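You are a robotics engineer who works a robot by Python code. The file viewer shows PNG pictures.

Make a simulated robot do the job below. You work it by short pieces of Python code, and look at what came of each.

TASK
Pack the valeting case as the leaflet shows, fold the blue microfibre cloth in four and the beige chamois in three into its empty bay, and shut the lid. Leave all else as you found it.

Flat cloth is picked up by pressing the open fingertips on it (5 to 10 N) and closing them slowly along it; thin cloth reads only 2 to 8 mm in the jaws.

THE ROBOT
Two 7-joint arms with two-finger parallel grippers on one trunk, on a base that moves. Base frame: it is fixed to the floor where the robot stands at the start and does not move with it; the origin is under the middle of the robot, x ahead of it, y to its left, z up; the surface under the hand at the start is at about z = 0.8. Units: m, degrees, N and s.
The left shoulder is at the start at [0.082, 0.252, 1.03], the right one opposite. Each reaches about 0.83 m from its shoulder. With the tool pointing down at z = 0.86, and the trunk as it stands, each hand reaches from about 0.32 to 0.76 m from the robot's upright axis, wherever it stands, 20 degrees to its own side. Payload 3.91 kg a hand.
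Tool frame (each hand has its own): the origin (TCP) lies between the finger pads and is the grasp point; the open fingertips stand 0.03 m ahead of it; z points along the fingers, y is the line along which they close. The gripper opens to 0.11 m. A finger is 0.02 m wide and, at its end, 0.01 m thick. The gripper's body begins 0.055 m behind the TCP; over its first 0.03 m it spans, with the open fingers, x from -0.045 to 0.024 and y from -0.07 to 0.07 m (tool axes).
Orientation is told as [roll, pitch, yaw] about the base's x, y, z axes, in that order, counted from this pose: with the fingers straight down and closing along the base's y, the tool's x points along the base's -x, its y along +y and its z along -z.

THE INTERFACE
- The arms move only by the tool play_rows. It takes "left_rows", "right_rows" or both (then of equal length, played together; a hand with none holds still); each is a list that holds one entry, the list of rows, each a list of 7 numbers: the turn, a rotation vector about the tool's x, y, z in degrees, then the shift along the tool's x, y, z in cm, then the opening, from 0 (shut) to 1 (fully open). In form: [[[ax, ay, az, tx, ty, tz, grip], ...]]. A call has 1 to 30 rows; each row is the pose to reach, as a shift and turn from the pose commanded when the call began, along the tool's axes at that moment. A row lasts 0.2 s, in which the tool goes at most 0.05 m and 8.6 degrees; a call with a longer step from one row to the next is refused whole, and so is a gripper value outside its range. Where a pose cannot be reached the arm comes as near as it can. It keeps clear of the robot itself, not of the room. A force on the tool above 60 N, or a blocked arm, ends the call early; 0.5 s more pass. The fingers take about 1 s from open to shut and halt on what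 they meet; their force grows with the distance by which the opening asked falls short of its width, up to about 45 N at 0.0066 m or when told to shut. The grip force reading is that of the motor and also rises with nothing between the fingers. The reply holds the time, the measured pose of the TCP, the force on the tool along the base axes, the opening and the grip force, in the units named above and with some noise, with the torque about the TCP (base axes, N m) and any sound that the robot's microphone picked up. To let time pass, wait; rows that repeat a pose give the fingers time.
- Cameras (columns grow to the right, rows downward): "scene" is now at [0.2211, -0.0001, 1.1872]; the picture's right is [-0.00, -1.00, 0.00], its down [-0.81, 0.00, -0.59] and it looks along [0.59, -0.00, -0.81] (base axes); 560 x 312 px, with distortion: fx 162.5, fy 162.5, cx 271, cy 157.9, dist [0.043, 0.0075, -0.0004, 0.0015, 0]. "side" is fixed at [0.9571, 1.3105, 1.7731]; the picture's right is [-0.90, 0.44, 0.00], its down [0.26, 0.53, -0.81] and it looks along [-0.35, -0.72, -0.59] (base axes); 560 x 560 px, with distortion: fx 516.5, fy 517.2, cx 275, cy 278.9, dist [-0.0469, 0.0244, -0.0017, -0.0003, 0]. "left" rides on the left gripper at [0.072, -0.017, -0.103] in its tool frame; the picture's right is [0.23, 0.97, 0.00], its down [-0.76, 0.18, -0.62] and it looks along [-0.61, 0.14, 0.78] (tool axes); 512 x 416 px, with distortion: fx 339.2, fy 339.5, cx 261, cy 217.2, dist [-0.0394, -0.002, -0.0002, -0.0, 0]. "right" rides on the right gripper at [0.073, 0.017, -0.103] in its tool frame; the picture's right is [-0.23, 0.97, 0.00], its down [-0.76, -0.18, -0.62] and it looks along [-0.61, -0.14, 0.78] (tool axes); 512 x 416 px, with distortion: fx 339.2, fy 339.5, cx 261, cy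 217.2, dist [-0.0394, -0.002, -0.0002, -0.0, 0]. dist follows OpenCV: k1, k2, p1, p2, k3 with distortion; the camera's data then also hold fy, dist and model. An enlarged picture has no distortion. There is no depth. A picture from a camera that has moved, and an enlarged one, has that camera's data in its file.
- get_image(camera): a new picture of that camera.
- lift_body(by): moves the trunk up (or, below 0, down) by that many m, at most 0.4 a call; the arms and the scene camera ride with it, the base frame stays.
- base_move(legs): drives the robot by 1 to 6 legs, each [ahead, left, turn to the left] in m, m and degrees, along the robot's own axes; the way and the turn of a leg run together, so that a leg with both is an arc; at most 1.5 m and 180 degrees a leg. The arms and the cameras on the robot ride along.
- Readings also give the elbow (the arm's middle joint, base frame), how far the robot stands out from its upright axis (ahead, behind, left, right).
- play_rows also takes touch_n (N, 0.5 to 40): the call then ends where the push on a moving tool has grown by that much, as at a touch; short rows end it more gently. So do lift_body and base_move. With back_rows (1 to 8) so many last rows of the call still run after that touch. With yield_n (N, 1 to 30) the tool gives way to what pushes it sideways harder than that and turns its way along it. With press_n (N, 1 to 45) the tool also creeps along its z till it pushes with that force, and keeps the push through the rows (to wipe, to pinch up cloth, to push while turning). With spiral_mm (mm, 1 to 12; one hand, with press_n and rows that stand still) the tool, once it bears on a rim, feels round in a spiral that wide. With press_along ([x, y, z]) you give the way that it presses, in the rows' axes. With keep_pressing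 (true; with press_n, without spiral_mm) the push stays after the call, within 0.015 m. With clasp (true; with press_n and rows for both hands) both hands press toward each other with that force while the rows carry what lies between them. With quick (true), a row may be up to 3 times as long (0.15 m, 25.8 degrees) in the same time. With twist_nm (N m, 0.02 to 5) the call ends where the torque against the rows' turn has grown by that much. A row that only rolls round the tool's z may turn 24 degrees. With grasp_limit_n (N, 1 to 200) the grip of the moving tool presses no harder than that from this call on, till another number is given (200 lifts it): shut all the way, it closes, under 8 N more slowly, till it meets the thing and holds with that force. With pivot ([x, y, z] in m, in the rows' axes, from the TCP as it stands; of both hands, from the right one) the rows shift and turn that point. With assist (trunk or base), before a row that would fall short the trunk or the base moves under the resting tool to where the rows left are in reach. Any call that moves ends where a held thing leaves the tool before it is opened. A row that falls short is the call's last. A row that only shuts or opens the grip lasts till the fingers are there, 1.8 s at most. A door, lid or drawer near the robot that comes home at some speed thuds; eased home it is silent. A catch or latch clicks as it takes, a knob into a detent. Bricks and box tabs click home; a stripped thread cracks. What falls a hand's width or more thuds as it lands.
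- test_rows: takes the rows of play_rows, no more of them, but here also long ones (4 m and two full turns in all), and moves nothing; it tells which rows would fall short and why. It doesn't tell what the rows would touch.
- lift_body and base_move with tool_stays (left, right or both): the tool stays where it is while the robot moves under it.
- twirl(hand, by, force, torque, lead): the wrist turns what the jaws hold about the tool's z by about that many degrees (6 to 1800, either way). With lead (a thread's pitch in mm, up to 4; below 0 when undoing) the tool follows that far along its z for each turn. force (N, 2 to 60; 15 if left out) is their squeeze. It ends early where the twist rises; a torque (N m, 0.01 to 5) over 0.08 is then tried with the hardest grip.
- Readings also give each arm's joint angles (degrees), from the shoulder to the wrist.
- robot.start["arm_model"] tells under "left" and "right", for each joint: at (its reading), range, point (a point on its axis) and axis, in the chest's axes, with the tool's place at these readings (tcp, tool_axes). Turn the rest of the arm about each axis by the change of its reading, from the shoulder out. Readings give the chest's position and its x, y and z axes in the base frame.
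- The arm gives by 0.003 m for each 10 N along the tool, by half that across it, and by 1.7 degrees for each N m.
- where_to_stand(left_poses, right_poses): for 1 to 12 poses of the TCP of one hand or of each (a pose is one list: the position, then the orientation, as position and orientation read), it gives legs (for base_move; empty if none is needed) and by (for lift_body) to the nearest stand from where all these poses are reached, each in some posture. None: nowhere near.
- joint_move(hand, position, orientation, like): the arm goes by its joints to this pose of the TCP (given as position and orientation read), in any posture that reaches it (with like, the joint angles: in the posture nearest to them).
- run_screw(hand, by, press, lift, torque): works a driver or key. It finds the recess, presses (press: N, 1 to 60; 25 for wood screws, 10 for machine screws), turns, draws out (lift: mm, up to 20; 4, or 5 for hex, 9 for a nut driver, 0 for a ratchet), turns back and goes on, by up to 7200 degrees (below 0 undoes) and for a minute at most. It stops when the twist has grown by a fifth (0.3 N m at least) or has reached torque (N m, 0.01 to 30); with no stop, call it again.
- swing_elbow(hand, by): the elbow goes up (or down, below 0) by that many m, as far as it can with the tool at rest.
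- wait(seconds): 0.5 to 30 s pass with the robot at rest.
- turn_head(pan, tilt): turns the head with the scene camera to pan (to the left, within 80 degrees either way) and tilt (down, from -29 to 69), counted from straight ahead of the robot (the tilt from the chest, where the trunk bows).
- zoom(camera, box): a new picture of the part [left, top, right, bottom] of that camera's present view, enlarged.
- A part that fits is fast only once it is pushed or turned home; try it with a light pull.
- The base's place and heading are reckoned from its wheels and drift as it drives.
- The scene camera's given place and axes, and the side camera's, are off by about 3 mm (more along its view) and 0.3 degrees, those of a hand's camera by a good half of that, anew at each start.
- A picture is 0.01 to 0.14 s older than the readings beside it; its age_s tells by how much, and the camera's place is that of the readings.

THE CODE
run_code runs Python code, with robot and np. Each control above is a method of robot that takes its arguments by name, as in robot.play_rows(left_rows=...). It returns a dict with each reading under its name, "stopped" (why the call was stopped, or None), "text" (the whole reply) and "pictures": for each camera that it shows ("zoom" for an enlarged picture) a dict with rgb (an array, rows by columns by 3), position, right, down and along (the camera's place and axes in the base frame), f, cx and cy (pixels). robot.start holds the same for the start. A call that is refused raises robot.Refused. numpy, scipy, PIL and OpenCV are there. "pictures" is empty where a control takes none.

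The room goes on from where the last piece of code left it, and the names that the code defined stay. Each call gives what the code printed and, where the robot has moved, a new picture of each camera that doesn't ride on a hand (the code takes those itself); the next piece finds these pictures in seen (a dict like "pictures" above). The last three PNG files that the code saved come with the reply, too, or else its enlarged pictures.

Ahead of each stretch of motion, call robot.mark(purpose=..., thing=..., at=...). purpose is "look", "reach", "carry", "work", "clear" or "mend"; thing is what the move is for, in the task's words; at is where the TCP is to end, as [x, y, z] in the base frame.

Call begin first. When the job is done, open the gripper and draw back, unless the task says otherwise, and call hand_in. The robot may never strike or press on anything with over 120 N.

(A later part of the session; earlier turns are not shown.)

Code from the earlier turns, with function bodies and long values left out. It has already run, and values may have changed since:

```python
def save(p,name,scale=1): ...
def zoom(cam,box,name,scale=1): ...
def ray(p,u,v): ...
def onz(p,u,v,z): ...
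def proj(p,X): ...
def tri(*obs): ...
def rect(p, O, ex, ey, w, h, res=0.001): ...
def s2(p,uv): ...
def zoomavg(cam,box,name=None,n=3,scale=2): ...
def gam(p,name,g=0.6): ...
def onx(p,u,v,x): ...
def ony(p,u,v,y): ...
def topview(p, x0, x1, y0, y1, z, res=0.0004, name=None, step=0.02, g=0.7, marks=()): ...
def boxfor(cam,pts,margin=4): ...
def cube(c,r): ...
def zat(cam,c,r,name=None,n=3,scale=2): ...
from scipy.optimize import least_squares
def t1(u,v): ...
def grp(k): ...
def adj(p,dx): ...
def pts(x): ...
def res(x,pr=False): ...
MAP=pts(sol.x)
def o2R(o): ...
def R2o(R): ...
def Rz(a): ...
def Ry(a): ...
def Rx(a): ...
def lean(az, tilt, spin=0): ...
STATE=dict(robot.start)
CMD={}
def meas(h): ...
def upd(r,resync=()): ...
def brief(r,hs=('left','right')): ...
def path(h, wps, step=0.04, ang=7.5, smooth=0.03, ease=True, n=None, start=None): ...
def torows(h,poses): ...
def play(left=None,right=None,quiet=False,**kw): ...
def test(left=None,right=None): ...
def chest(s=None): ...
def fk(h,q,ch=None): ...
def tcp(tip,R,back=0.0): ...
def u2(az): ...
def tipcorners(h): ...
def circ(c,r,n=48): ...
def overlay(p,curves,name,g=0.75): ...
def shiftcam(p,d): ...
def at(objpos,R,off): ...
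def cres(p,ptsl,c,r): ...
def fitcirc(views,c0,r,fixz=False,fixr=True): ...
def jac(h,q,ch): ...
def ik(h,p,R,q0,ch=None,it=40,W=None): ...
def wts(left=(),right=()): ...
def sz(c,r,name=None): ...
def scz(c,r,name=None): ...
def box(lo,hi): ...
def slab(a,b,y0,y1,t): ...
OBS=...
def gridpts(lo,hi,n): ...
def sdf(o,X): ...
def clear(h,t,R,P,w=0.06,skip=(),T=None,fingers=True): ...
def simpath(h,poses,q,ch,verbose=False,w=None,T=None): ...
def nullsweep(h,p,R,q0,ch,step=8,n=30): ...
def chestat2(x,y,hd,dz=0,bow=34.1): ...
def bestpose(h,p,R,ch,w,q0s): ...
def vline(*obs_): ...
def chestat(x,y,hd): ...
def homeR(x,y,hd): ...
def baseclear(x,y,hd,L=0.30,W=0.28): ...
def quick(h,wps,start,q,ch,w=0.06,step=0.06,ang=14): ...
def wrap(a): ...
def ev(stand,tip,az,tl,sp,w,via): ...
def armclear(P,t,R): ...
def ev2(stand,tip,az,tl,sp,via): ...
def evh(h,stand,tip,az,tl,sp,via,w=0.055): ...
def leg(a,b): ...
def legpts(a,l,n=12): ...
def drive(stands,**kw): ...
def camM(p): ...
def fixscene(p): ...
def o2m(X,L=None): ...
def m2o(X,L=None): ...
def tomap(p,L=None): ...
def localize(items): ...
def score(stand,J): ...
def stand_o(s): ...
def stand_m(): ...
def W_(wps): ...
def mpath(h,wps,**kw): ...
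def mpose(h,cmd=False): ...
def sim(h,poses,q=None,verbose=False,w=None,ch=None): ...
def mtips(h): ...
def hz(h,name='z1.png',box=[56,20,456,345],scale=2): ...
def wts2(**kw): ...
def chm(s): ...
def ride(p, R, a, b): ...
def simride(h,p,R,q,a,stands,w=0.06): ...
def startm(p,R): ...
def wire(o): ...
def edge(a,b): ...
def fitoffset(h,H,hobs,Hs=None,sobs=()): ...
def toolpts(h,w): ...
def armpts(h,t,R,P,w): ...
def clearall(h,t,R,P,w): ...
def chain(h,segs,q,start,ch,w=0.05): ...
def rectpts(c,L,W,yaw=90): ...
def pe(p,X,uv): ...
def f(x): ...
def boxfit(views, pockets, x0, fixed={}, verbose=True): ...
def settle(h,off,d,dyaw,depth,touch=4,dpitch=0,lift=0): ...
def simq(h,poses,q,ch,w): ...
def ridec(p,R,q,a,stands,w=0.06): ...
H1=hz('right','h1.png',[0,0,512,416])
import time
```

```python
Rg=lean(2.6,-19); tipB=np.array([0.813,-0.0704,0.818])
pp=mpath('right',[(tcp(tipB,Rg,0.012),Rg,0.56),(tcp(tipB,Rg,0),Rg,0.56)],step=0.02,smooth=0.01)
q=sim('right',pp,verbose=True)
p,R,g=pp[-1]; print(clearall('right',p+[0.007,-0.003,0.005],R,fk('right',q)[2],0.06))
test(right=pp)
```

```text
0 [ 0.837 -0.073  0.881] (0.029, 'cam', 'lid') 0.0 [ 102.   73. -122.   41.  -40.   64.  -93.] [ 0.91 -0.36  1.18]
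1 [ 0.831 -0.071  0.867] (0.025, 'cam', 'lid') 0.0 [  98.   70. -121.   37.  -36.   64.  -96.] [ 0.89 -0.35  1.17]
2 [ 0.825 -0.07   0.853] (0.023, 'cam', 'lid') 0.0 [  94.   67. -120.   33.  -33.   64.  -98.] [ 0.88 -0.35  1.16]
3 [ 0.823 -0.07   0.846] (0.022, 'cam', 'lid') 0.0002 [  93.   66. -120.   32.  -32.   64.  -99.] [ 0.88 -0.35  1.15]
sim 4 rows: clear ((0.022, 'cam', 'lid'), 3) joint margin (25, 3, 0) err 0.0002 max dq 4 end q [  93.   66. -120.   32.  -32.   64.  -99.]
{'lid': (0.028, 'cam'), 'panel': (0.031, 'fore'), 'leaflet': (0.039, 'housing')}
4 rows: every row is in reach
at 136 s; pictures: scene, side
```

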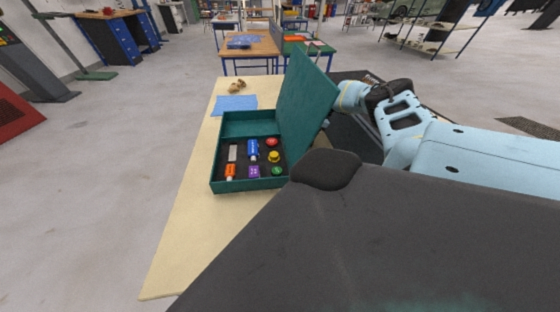

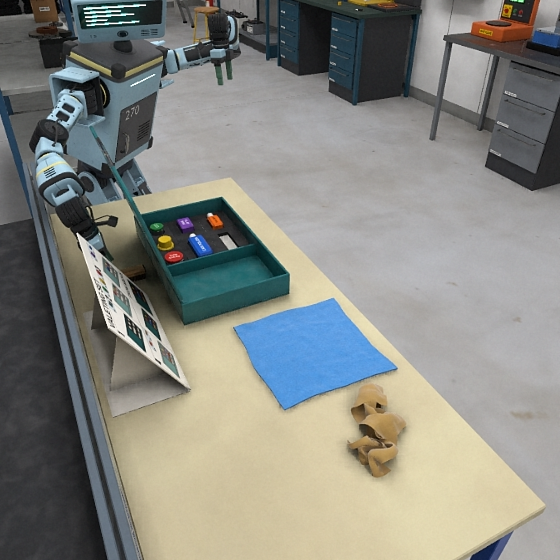

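```python
robot.mark(purpose='reach',thing='brush',at=list(map(float,pp[-1][0])))
r=play(right=pp,touch_n=8)
H2=hz('right','h2.png',[0,0,512,416])
if not r['stopped']:
    p,R=CMD['right']
    r=play(right=[(p,R,0.0)],grasp_limit_n=22)
    H3=hz('right','h3.png',[0,0,512,416])
S=sz([0.81,-0.077,0.83],0.07,'s1.png')
```

```text
t 138.5 stopped: None
right [ 0.8131 -0.0782  0.846 ] [ 0.  19.1  2.3] F [0.4, 0.0, 0.1] T [0.0, 0.04, 0.0] w 0.0604 gf 0.0 
    elbow [0.865, -0.3592, 1.149] [91.9, 66.3, -118.4, 31.3, -32.6, 64.4, -98.9]
  | right joints allow a turn about the tool's z of: [270.0, -70.0] / stops so far: 1
t 140.0 stopped: None
right [ 0.8131 -0.078   0.8462] [ 0.1 19.1  2.3] F [0.3, 0.2, 0.3] T [-0.01, 0.02, 0.01] w 0.0352 gf 19.7 
    elbow [0.865, -0.3592, 1.149] [91.9, 66.3, -118.4, 31.2, -32.5, 64.4, -98.9]
  | right joints allow a turn about the tool's z of: [270.0, -70.0] / stops so far: 1
at 140 s; pictures: scene, side, h2.png, h3.png, s1.png
```

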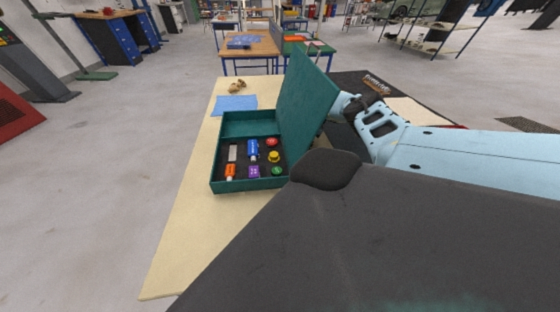

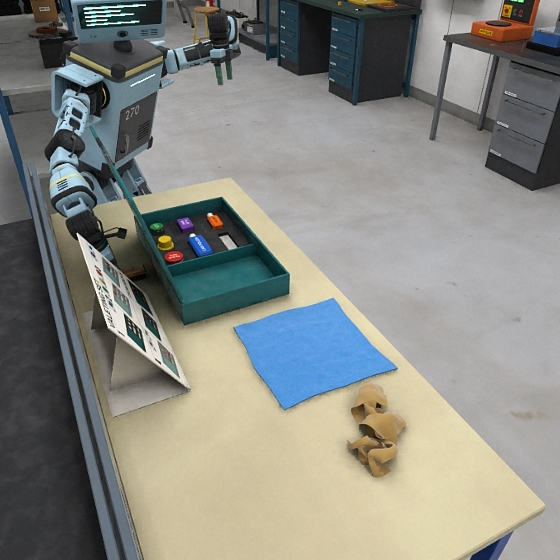

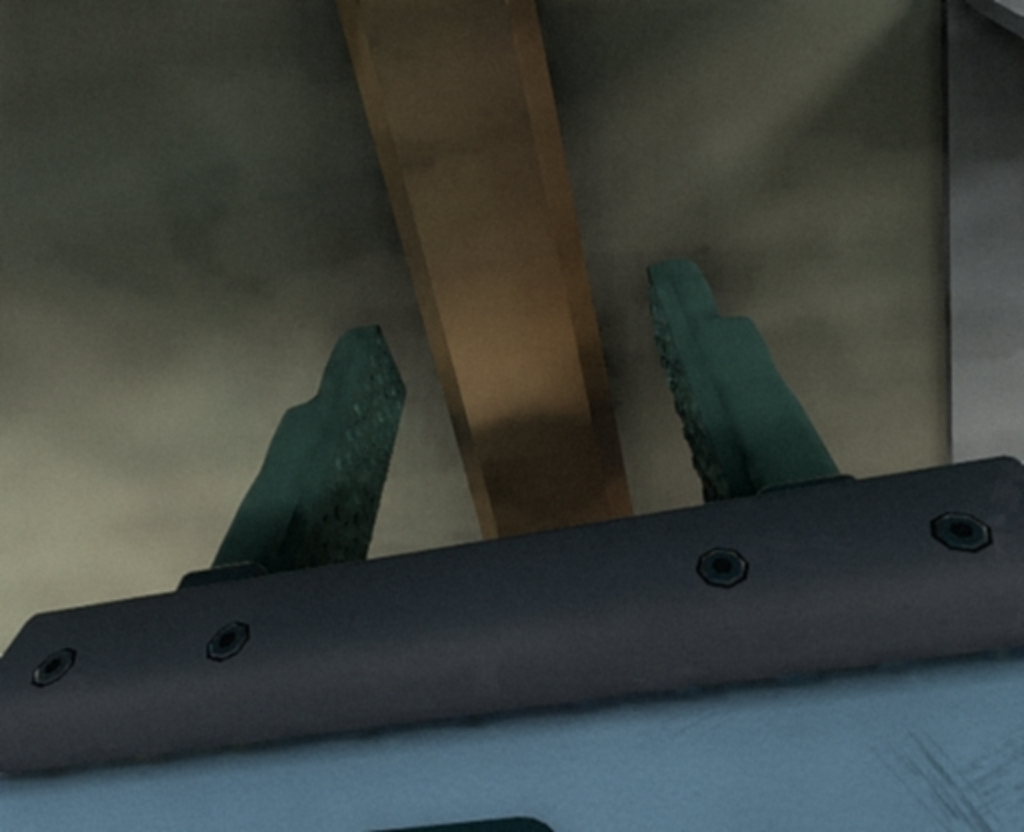

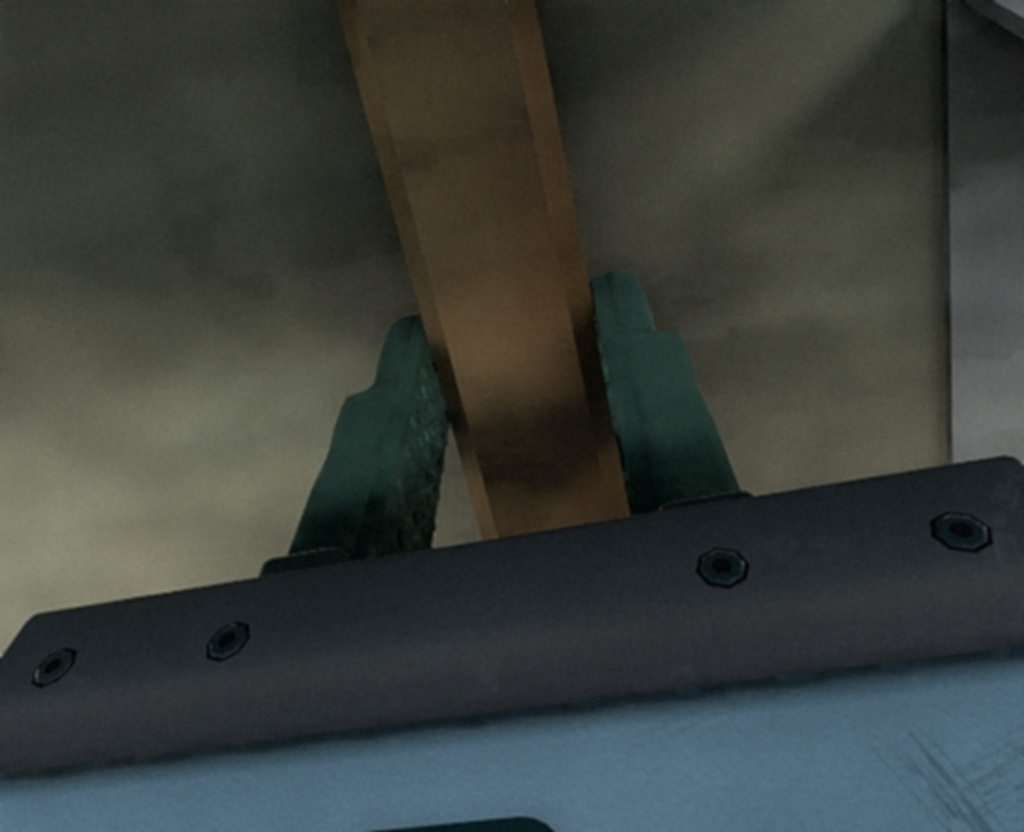

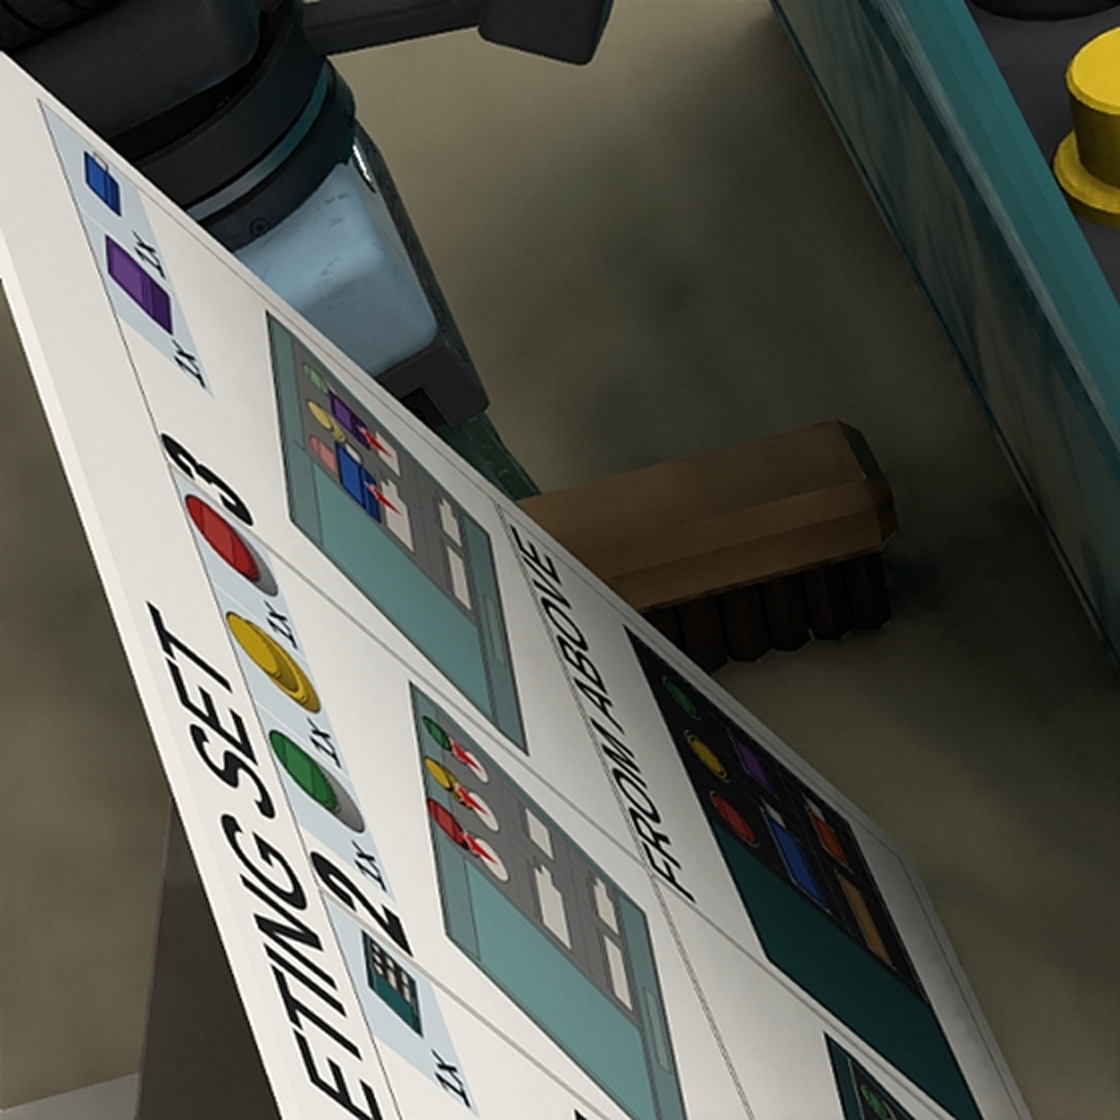

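```python
p0,R0_=mpose('right'); offB=R0_.T@(np.array([0.8015,-0.0709,0.796])-p0); print(offB)
RE=lean(-25,-6)
pp=mpath('right',[((0.836,-0.075,0.885),Rg),((0.857,-0.24,0.905),lean(-5,-17)),((0.87,-0.39,0.91),RE)],step=0.04)
qE=sim('right',pp,verbose=True,w=0.036)
a=STATE['robot x, y, heading']; print(stand_m())
for st in([(0.585,-0.945,133),(0.36,-0.95,126)],):
    pE,RE_,_=pp[-1]
    print(ridec(pE,RE_,qE,a,[stand_o(s) for s in st],w=0.036))
    p2,R2=ride(pE,RE_,a,stand_o(st[-1])); print(o2m(p2),R2o(R2))
    for s in st: 
        p2,R2=ride(pE,RE_,a,stand_o(s)); print(s,o2m(p2+R2@offB))
```

```text
[ 0.0039 -0.0007  0.0545]
0 [ 0.83  -0.074  0.868] (0.024, 'cam', 'lid') 0.0001 [  99.   71. -121.   39.  -38.   64.  -95.] [ 0.9  -0.35  1.17]
1 [ 0.839 -0.098  0.887] (0.027, 'cam', 'lid') 0.0 [ 109.   80. -123.   54.  -49.   61.  -86.] [ 0.94 -0.37  1.19]
2 [ 0.844 -0.136  0.892] (0.031, 'cam', 'lid') 0.0 [ 115.   90. -123.   70.  -61.   60.  -75.] [ 0.99 -0.41  1.19]
3 [ 0.849 -0.175  0.897] (0.03, 'fore', 'panel') 0.0001 [ 118.   99. -120.   83.  -71.   60.  -66.] [ 1.02 -0.44  1.19]
4 [ 0.854 -0.214  0.902] (0.03, 'fore', 'panel') 0.0001 [ 117.  106. -117.   94.  -79.   61.  -58.] [ 1.05 -0.47  1.18]
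5 [ 0.858 -0.254  0.905] (0.032, 'fore', 'panel') 0.0 [ 115.  112. -115.  104.  -85.   62.  -49.] [ 1.07 -0.51  1.18]
6 [ 0.862 -0.293  0.907] (0.035, 'fore', 'panel') 0.0 [ 112.  118. -113.  114.  -91.   63.  -38.] [ 1.08 -0.53  1.19]
7 [ 0.865 -0.333  0.908] (0.034, 'cam', 'lid') 0.0 [ 110.  122. -112.  122.  -97.   64.  -27.] [ 1.09 -0.56  1.19]
8 [ 0.868 -0.372  0.909] (0.033, 'cam', 'lid') 0.0 [ 107.  127. -112.  130. -103.   65.  -17.] [ 1.1  -0.58  1.2 ]
9 [ 0.87 -0.39  0.91] (0.035, 'cam', 'lid') 0.0 [ 106.  128. -113.  134. -105.   66.  -12.] [ 1.1  -0.59  1.2 ]
sim 10 rows: clear ((0.024, 'cam', 'lid'), 0) joint margin (10, 4, 9) err 0.0001 max dq 16 end q [ 106.  128. -113.  134. -105.   66.  -12.]
(np.float64(0.6274563236115274), np.float64(-0.8686759262384472), np.float64(135.39193312465494))
(0.03, 'cam', 'lid')
[ 0.6774 -0.5173  0.91  ] [  0.       6.     -34.6839]
(0.585, -0.945, 133) [ 0.8385 -0.473   0.8562]
(0.36, -0.95, 126) [ 0.6691 -0.5124  0.8562]
at 140 s; pictures: none, as the robot has not moved
```

```python
PB=np.array([0.4406,-0.1133,0.8115])
Rp=Rz(-92.6)@Rg
for Q in[(0.36,-0.95,126),(0.38,-0.92,128),(0.36,-0.90,122)]:
    p2,R2=ride(pE,RE_,a,stand_o(Q))
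    p3=mpath('right',[(at([0.56,-0.40,0.91],lean(-60,-14),offB),lean(-60,-14)),(at(PB+[0,-0.03,0.09],Rp,offB),Rp),(at(PB+[0,0,0.025],Rp,offB),Rp),(at(PB,Rp,offB),Rp)],start=(p2,R2))
    print(Q,ridec(pE,RE_,qE,a,[stand_o((0.585,-0.945,133)),stand_o(Q)],w=0.036)); q=sim('right',p3,q=qE,ch=chm(Q),w=0.036,verbose=Q==(0.36,-0.95,126))
```

```text
(0.36, -0.95, 126) (0.03, 'cam', 'lid')
0 [ 0.662 -0.502  0.918] (0.108, 'housing', 'lid') 0.0 [ 108.  126. -111.  134. -105.   67.   -6.] [ 0.87 -0.74  1.2 ]
1 [ 0.636 -0.478  0.93 ] (0.1, 'housing', 'lid') 0.0 [ 111.  121. -110.  134. -105.   69.    5.] [ 0.87 -0.71  1.19]
2 [ 0.61  -0.453  0.943] (0.087, 'finger', 'wall_r') 0.0 [ 113.  116. -109.  133. -105.   70.   16.] [ 0.86 -0.68  1.19]
3 [ 0.584 -0.428  0.955] (0.074, 'finger', 'wall_r') 0.0 [ 115.  110. -109.  131. -106.   71.   26.] [ 0.85 -0.65  1.19]
4 [ 0.562 -0.399  0.961] (0.062, 'finger', 'wall_r') 0.0 [ 117.  104. -109.  128. -106.   71.   35.] [ 0.83 -0.61  1.19]
5 [ 0.544 -0.365  0.96 ] (0.053, 'finger', 'wall_r') 0.0 [ 117.   97. -110.  122. -107.   70.   40.] [ 0.82 -0.58  1.19]
6 [ 0.527 -0.331  0.959] (0.05, 'finger', 'wall_r') 0.0 [ 117.   91. -110.  115. -106.   68.   44.] [ 0.79 -0.55  1.2 ]
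7 [ 0.509 -0.297  0.957] (0.057, 'finger', 'wall_r') 0.0 [ 117.   84. -111.  108. -106.   67.   48.] [ 0.77 -0.52  1.2 ]
8 [ 0.492 -0.264  0.956] (0.081, 'finger', 'wall_r') 0.0 [ 116.   78. -111.  100. -104.   66.   51.] [ 0.74 -0.5   1.21]
9 [ 0.474 -0.23   0.954] (0.079, 'finger', 'wall_near') 0.0 [ 115.   72. -111.   92. -103.   64.   53.] [ 0.71 -0.48  1.21]
10 [ 0.457 -0.196  0.953] (0.064, 'finger', 'wall_near') 0.0 [ 114.   65. -110.   82. -101.   63.   54.] [ 0.68 -0.46  1.21]
11 [ 0.444 -0.167  0.943] (0.048, 'finger', 'wall_near') 0.0 [ 111.   59. -110.   72.  -98.   61.   53.] [ 0.64 -0.45  1.21]
12 [ 0.441 -0.147  0.914] (0.031, 'finger', 'wall_near') 0.0 [ 107.   54. -110.   63.  -96.   58.   49.] [ 0.62 -0.44  1.19]
13 [ 0.441 -0.135  0.879] (0.024, 'finger', 'wall_near') 0.0001 [ 102.   50. -109.   54.  -93.   54.   45.] [ 0.6  -0.44  1.17]
14 [ 0.441 -0.135  0.862] (0.024, 'finger', 'wall_near') 0.0 [ 100.   49. -109.   52.  -92.   52.   45.] [ 0.59 -0.44  1.16]
sim 15 rows: clear ((0.024, 'finger', 'wall_near'), 13) joint margin (10, 4, 1) err 0.0001 max dq 11 end q [ 100.   49. -109.   52.  -92.   52.   45.]
(0.38, -0.92, 128) (0.03, 'cam', 'lid')
sim 15 rows: clear ((0.024, 'finger', 'wall_near'), 13) joint margin (6, 4, 2) err 0.0 max dq 13 end q [ 103.   55. -112.   66.  -99.   52.   57.]
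(0.36, -0.9, 122) (0.03, 'cam', 'lid')
sim 15 rows: clear ((0.024, 'finger', 'wall_near'), 13) joint margin (6, 4, 3) err 0.0 max dq 12 end q [ 102.   50. -111.   66. -100.   53.   57.]
at 140 s; pictures: none, as the robot has not moved
```

```python
robot.mark(purpose='carry',thing='brush',at=list(map(float,m2o(at(PB,Rp,offB)))))
r=play(right=pp)
if not r['stopped'] and STATE['right_gripper_width']>0.03:
    r=drive([stand_o((0.585,-0.945,133)),stand_o((0.36,-0.95,126))]); print(stand_m()); brief(r,['right'])
    H4=hz('right','h4.png',[0,0,512,416])
```

```text
t 142.5 stopped: None
right [ 0.8585 -0.3989  0.9094] [  0.1   6.1 -25. ] F [-0.1, 0.0, -0.9] T [0.0, -0.02, -0.01] w 0.0352 gf 19.5 
    elbow [1.088, -0.599, 1.218] [101.7, 127.5, -110.3, 134.0, -104.3, 62.7, -11.8]
  | right joints allow a turn about the tool's z of: [190.0, -160.0] / stops so far: 1
[[-0.025, 0.084, -2.392], [0.139, 0.177, -7.0]] -> [0.3439, -0.958, 125.5] None t 146.1
(np.float64(0.35827609871399935), np.float64(-0.951748524152057), np.float64(125.79193312465495))
t 146.1 stopped: None
right [ 0.6622 -0.5247  0.9093] [  0.1   6.1 -34.8] F [0.1, 0.3, -0.9] T [-0.03, 0.0, 0.0] w 0.0352 gf 19.6 
    elbow [0.8559, -0.7591, 1.2179] [101.7, 127.5, -110.3, 133.9, -104.3, 62.7, -11.3]
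  | stops so far: 1
at 146 s; pictures: scene, side, h4.png
```

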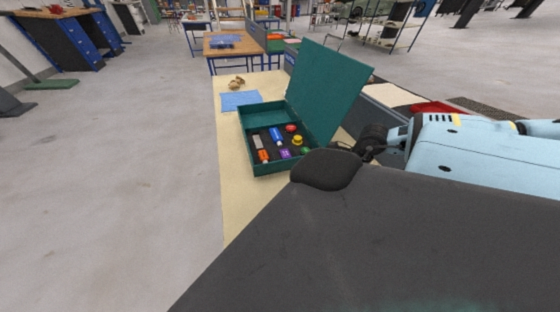

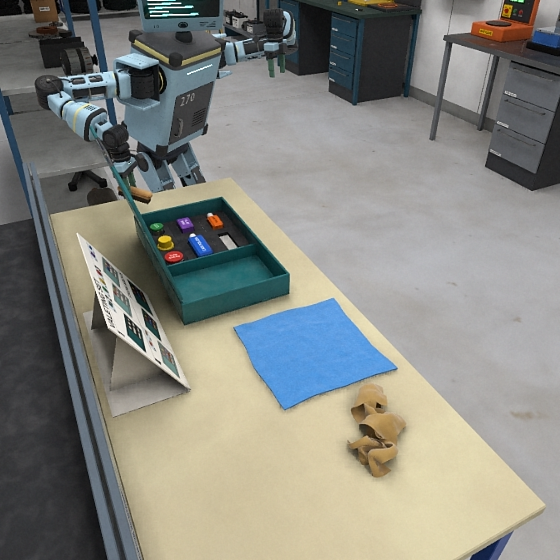

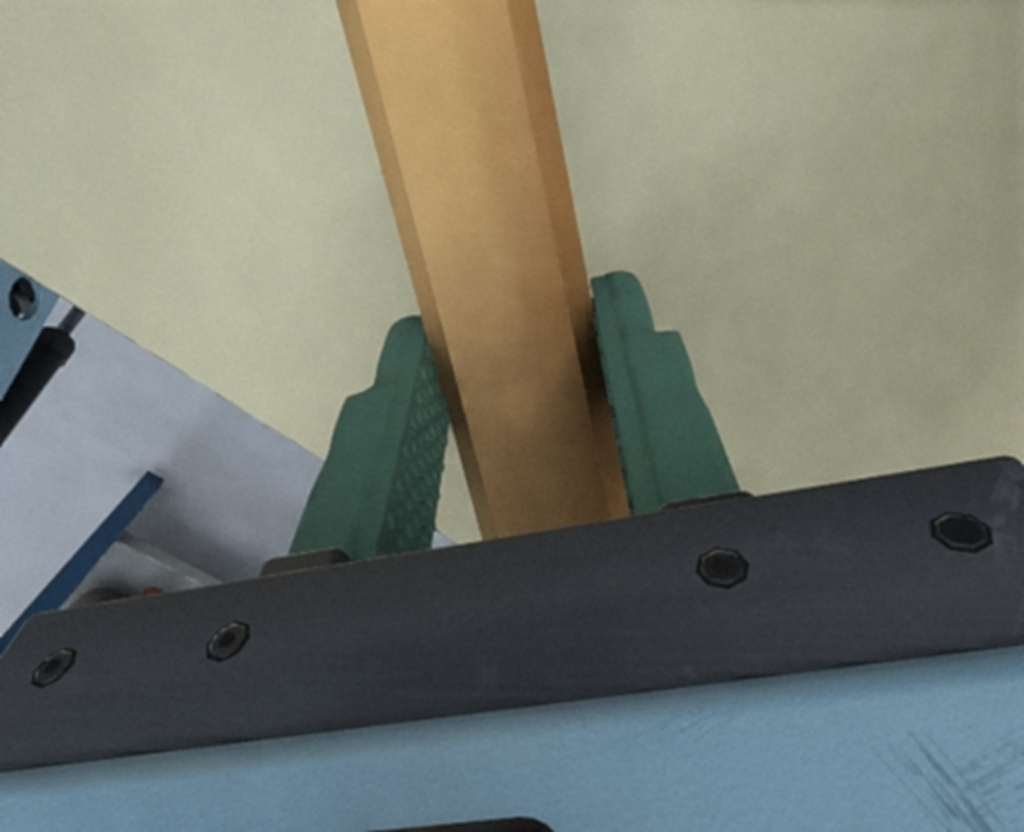

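```python
p3=mpath('right',[(at([0.57,-0.42,0.915],lean(-60,-15),offB),lean(-60,-15)),(at(PB+[0.02,-0.05,0.09],Rp,offB),Rp),(at(PB+[0,0,0.05],Rp,offB),Rp),(at(PB+[0,0,0.022],Rp,offB),Rp)])
sim('right',p3,w=0.036); rr=test(right=p3)
if 'every row' in rr['text']:
    r=play(right=p3)
    S=sz([0.44,-0.113,0.835],0.08,'s1.png')
    H5=hz('right','h5.png',[0,0,512,416])
    C=tomap(fixscene(zat('scene',m2o([0.44,-0.113,0.835]),0.1,'c1.png')))
print({k:MAP[k] for k in MAP if 'brush' in k})
```

```text
sim 14 rows: clear ((0.024, 'finger', 'wall_near'), 13) joint margin (9, 4, 1) err 0.0001 max dq 12 end q [ 100.   51. -105.   54.  -95.   56.   44.]
14 rows: every row is in reach
t 149.3 stopped: None
right [ 0.4308 -0.1411  0.8842] [  0.   19.2 -90.1] F [0.3, -0.1, -0.5] T [-0.01, 0.02, 0.0] w 0.0352 gf 19.0 
    elbow [0.5841, -0.4521, 1.163] [99.5, 51.0, -103.1, 53.5, -96.5, 55.8, 44.1]
  | right joints allow a turn about the tool's z of: [130.0, -210.0] / stops so far: 1
{'brush_fl': array([ 0.46  , -0.047 ,  0.8255]), 'brush_nl': array([ 0.4208, -0.0468,  0.8255]), 'brush_fr': array([ 0.4603, -0.1797,  0.8255]), 'brush_nr': array([ 0.4214, -0.1796,  0.8255])}
at 149 s; pictures: scene, side, s1.png, h5.png, c1.png
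```

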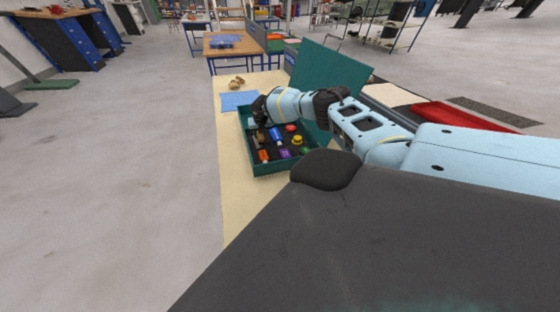

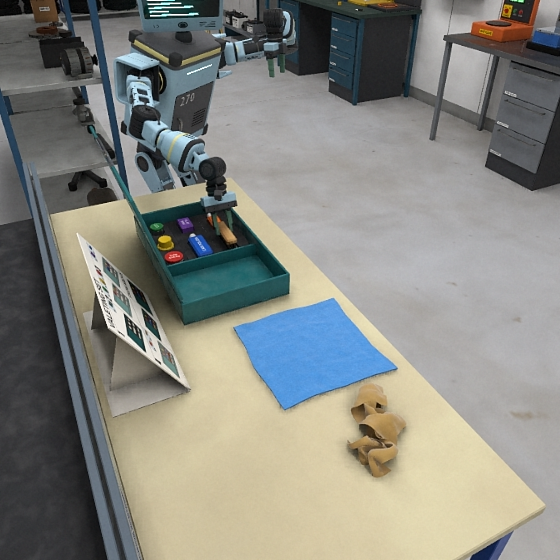

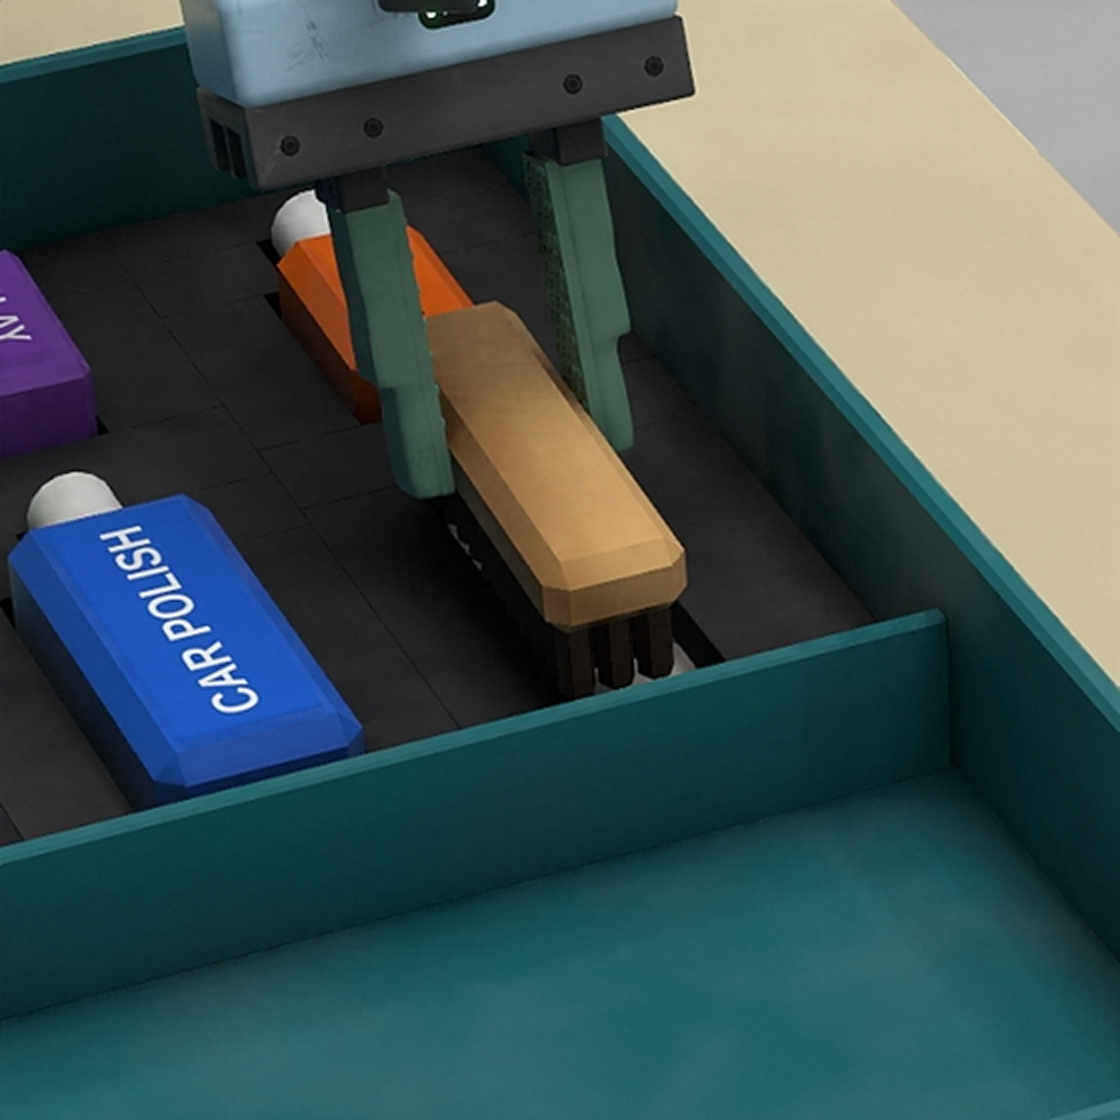

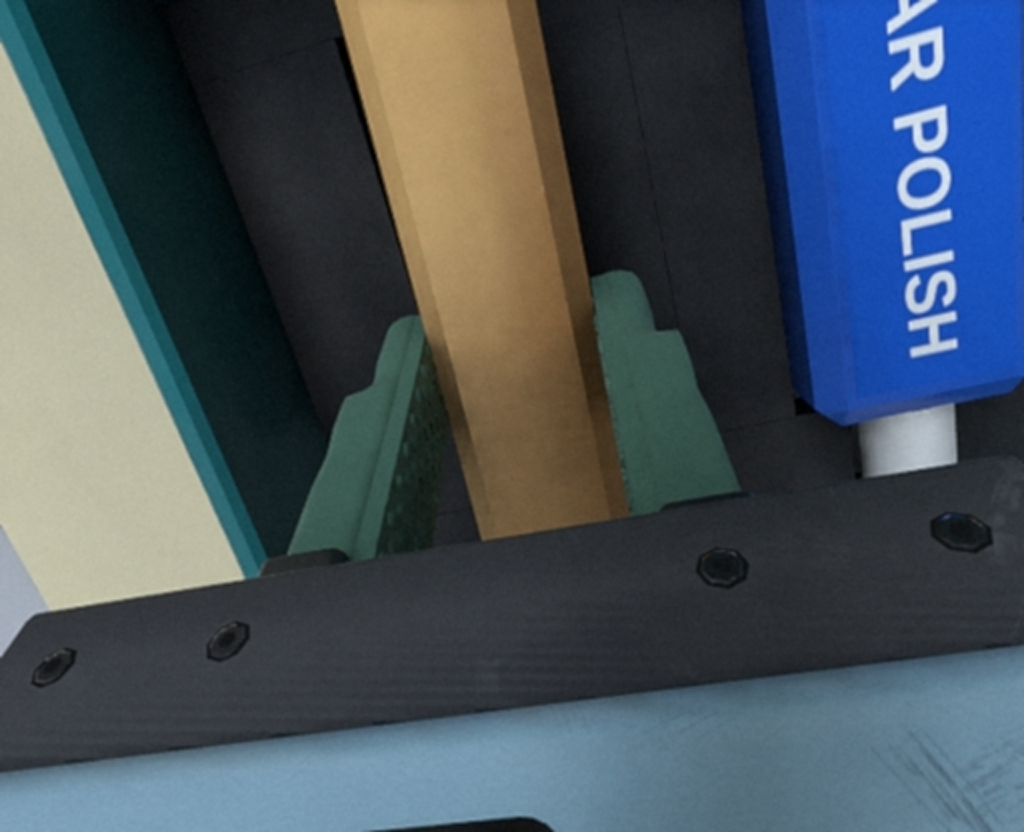

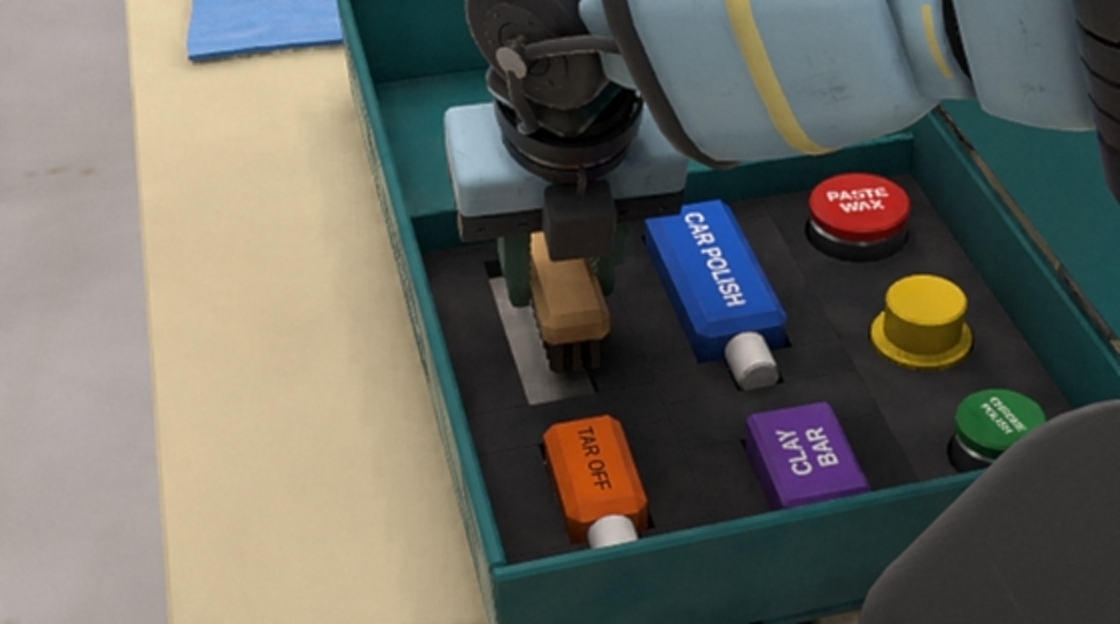

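```python
S=sz([0.445,-0.10,0.85],0.055,'s1.png'); gam(S,'s1.png',0.7) if 0 else None
C=tomap(fixscene(zat('scene',m2o([0.44,-0.12,0.84]),0.05,'c1.png')))
print({k:np.round(v,4).tolist() for k,v in MAP.items()})
for dz in(0,0.005,0.01):
    print(dz,[np.round(onz(H5,*uv,0.8255-dz),4).tolist() for uv in[(336,38),(414,300),(796,414),(622,10),(675,325),(163,10),(325,432)]])
```

```text
{'blue_fl': [0.5732, -0.0471, 0.8255], 'blue_nl': [0.5183, -0.0471, 0.8255], 'blue_fr': [0.5734, -0.1721, 0.8255], 'blue_nr': [0.5184, -0.1716, 0.8255], 'blue_kf': [0.5595, -0.2002, 0.8255], 'blue_kn': [0.5322, -0.2, 0.8255], 'clay_fl': [0.5698, -0.2379, 0.8255], 'clay_fr': [0.5695, -0.3102, 0.8255], 'clay_nl': [0.5222, -0.2373, 0.8255], 'clay_nr': [0.5218, -0.3092, 0.8255], 'brush_fl': [0.46, -0.047, 0.8255], 'brush_nl': [0.4208, -0.0468, 0.8255], 'brush_fr': [0.4603, -0.1797, 0.8255], 'brush_nr': [0.4214, -0.1796, 0.8255], 'or_fl': [0.4618, -0.2125, 0.8255], 'or_nl': [0.4192, -0.2124, 0.8255], 'or_fr': [0.4623, -0.2871, 0.8255], 'or_nr': [0.4195, -0.2872, 0.8255], 'or_kf': [0.4541, -0.3148, 0.8255], 'or_kn': [0.4271, -0.3148, 0.8255], 'h_red': [0.6462, -0.0786, 0.8255], 'h_yel': [0.6462, -0.1837, 0.8255], 'h_grn': [0.6459, -0.2838, 0.8255], 'c_nrt': [0.3738, -0.3441, 0.8772], 'c_nlt': [0.3741, 0.2072, 0.8772], 'c_flt': [0.7061, 0.2069, 0.8772], 'c_frt': [0.7073, -0.3445, 0.8772], 'c_nrb': [0.3743, -0.3471, 0.8011], 'c_nlb': [0.3741, 0.2076, 0.8011], 'cl_fr': [0.5866, 0.2781, 0.8049], 'cl_fl': [0.5901, 0.6017, 0.8049], 'tinE': [0.6622, 0.4102, 0.8341], 'tinP': [0.642, 0.38, 0.8341], 'tinC': [0.6558, 0.3899, 0.8341], 'claytop1': [0.9054, -0.5245, 0.8313], 'claytop2': [0.8707, -0.543, 0.8313]}
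0 [[0.4086, -0.048, 0.8255], [0.4105, -0.1136, 0.8255], [0.5092, -0.1666, 0.8255], [0.4777, -0.0583, 0.8255], [0.4796, -0.1349, 0.8255], [0.3679, -0.0322, 0.8255], [0.3731, -0.1461, 0.8255]]
0.005 [[0.4072, -0.0466, 0.8205], [0.4091, -0.114, 0.8205], [0.5106, -0.1686, 0.8205], [0.4782, -0.0572, 0.8205], [0.4802, -0.1359, 0.8205], [0.3654, -0.0304, 0.8205], [0.3707, -0.1475, 0.8205]]
0.01 [[0.4058, -0.0452, 0.8155], [0.4078, -0.1145, 0.8155], [0.512, -0.1705, 0.8155], [0.4788, -0.0561, 0.8155], [0.4808, -0.1369, 0.8155], [0.3628, -0.0286, 0.8155], [0.3683, -0.1488, 0.8155]]
at 149 s; pictures: s1.png, c1.png
```

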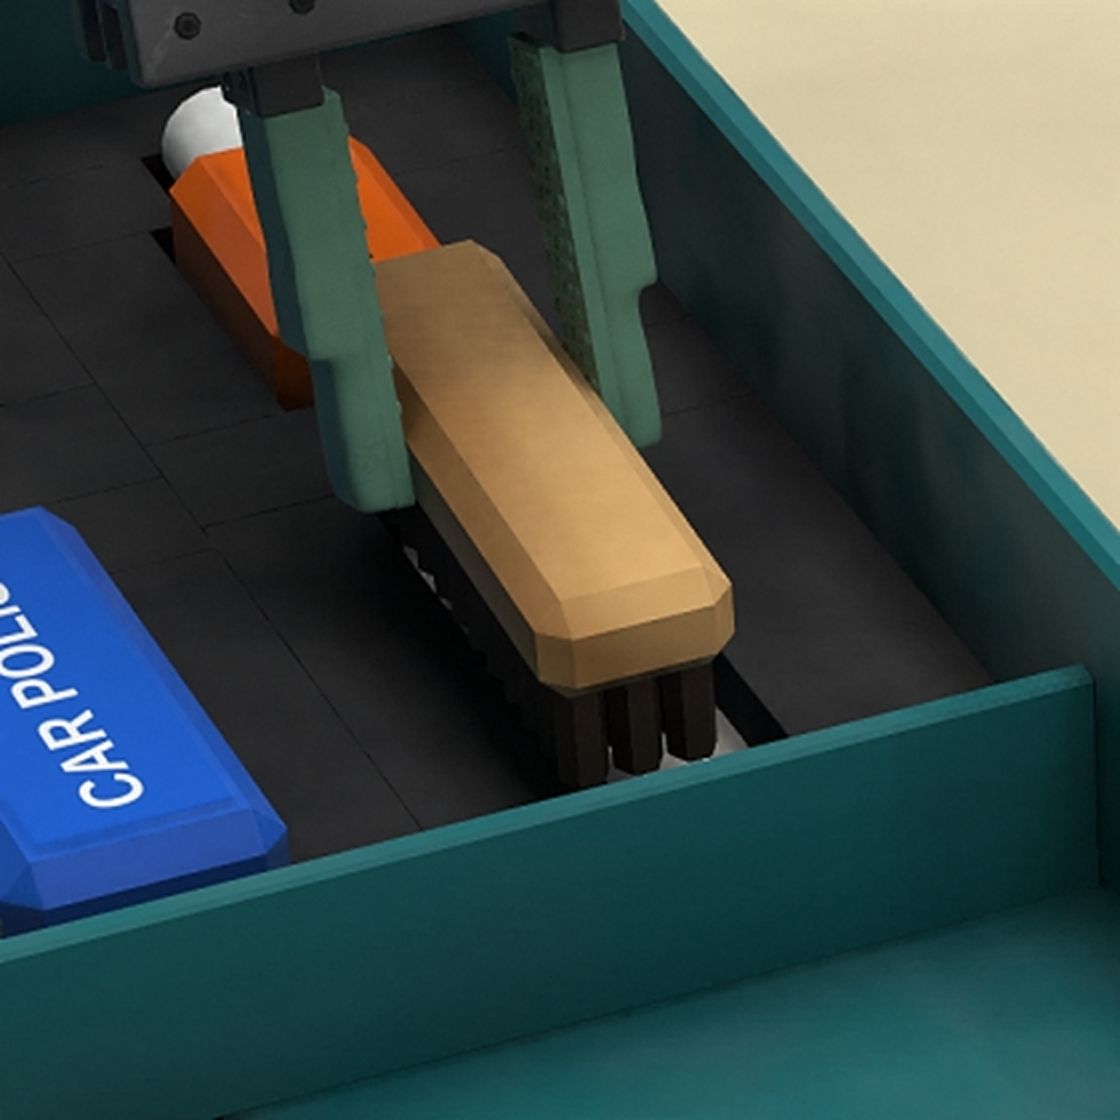

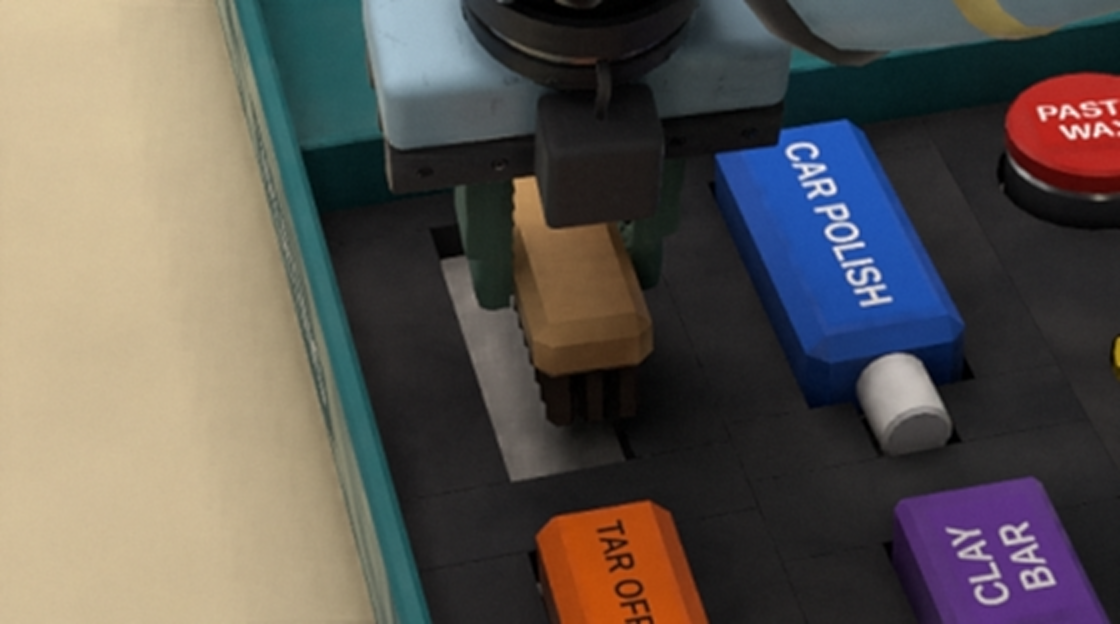

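```python
x=boxfit([(S,[('xyT',(561,602)),('uyT',(697,567)),('uvT',(470,240)),('xYt',(572,639)),('uYt',(713,604)),('Xyt',(537,632)),('Uyt',(733,586))]),
          (C,[('uvT',(545,322)),('xvT',(630,313)),('uVt',(545,346)),('xVt',(639,337)),('Xvt',(651,322))])],
         [[('or_fr',(150,229)),('or_kf',(140,158)),('or_fl',(285,410)),('brush_fr',(373,513))],
          [('brush_nl',(429,229)),('brush_nr',(511,480)),('brush_fr',(636,458)),('blue_nr',(807,407)),('blue_fr',(974,378)),('blue_nl',(708,183))]],
         [0.45,-0.113,0.835,0,0,0.129,0.035,0.04,0.004],fixed={7:(0.04,1)})
# hand camera: offset and yaw from known points
def fh(z):
    q=adj(H5,np.r_[z[:3],0,0,np.radians(z[3])])
    r=pe(q,MAP['brush_nl'],(336,38))+pe(q,MAP['blue_nr'],(796,414))
    r+=[onz(q,414,300,0.8255)[0]-0.4211]
    return r
s=least_squares(fh,np.zeros(4)); print(s.x,s.fun, H5['position'])
pm,Rm=mpose('right'); c=pm+Rm@offB; print(c, H5['position']+s.x[:3]+Rz(s.x[3])@(c-H5['position']))
```

```text
c [ 0.4533 -0.1129  0.8358] yaw,pitch [-2.0399 -0.5704] LWHb [0.1313 0.0361 0.04   0.005 ] cams [-0.0004 -0.0015 -0.0011  0.0158 -0.0036 -0.002 ]
[-0.1, -0.3, 1.1, 0.1, -0.1, 0.0, -0.1, 0.0, 0.3, 0.4, -0.5, -0.2, -0.2, -0.0, -0.0, 0.5, 0.2, 0.1, 0.8, 0.1, -2.5, -4.1, -0.1, 0.3, 0.6, -0.4, 0.9, 0.2, -1.0, -0.5, -0.5, 0.3, 1.9, -1.7, -2.0, -1.0, -2.0, -0.3, -0.2, 1.3, 0.5, 2.3, 2.8, 0.3, -0.0, -0.2, -0.1, 1.6, -0.4, -0.2, -0.0, -0.0]
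[ 0.0114 -0.0018  0.0028 -2.2883] [-0.0005 -0.     -0.0002  0.0002 -0.0006] [ 0.4588 -0.0975  1.0052]
[ 0.4403 -0.1128  0.834 ] [ 0.451  -0.1138  0.8368]
at 149 s; pictures: none, as the robot has not moved
```

```python
p0,R_=mpose('right',True); c0=p0+R_@offB; Rn=Rz(2.0)@R_
pp=mpath('right',[(at(c0+[-0.0115,0.0,-0.006],Rn,offB),Rn)],n=3,ease=False,smooth=0)
r=play(right=pp)
S=sz([0.445,-0.10,0.845],0.055,'s1.png')
C=tomap(fixscene(zat('scene',m2o([0.43,-0.12,0.84]),0.05,'c1.png')))
H5=hz('right','h5.png',[0,0,512,416])
```

```text
t 150.2 stopped: None
right [ 0.4202 -0.1415  0.8777] [  0.2  19.1 -88.2] F [0.3, 0.5, -0.9] T [-0.05, 0.03, 0.01] w 0.0352 gf 19.4 
    elbow [0.5758, -0.4511, 1.1589] [98.7, 49.5, -102.8, 52.0, -96.0, 55.2, 42.2]
  | right joints allow a turn about the tool's z of: [130.0, -210.0] / stops so far: 1
at 150 s; pictures: scene, side, s1.png, c1.png, h5.png
```

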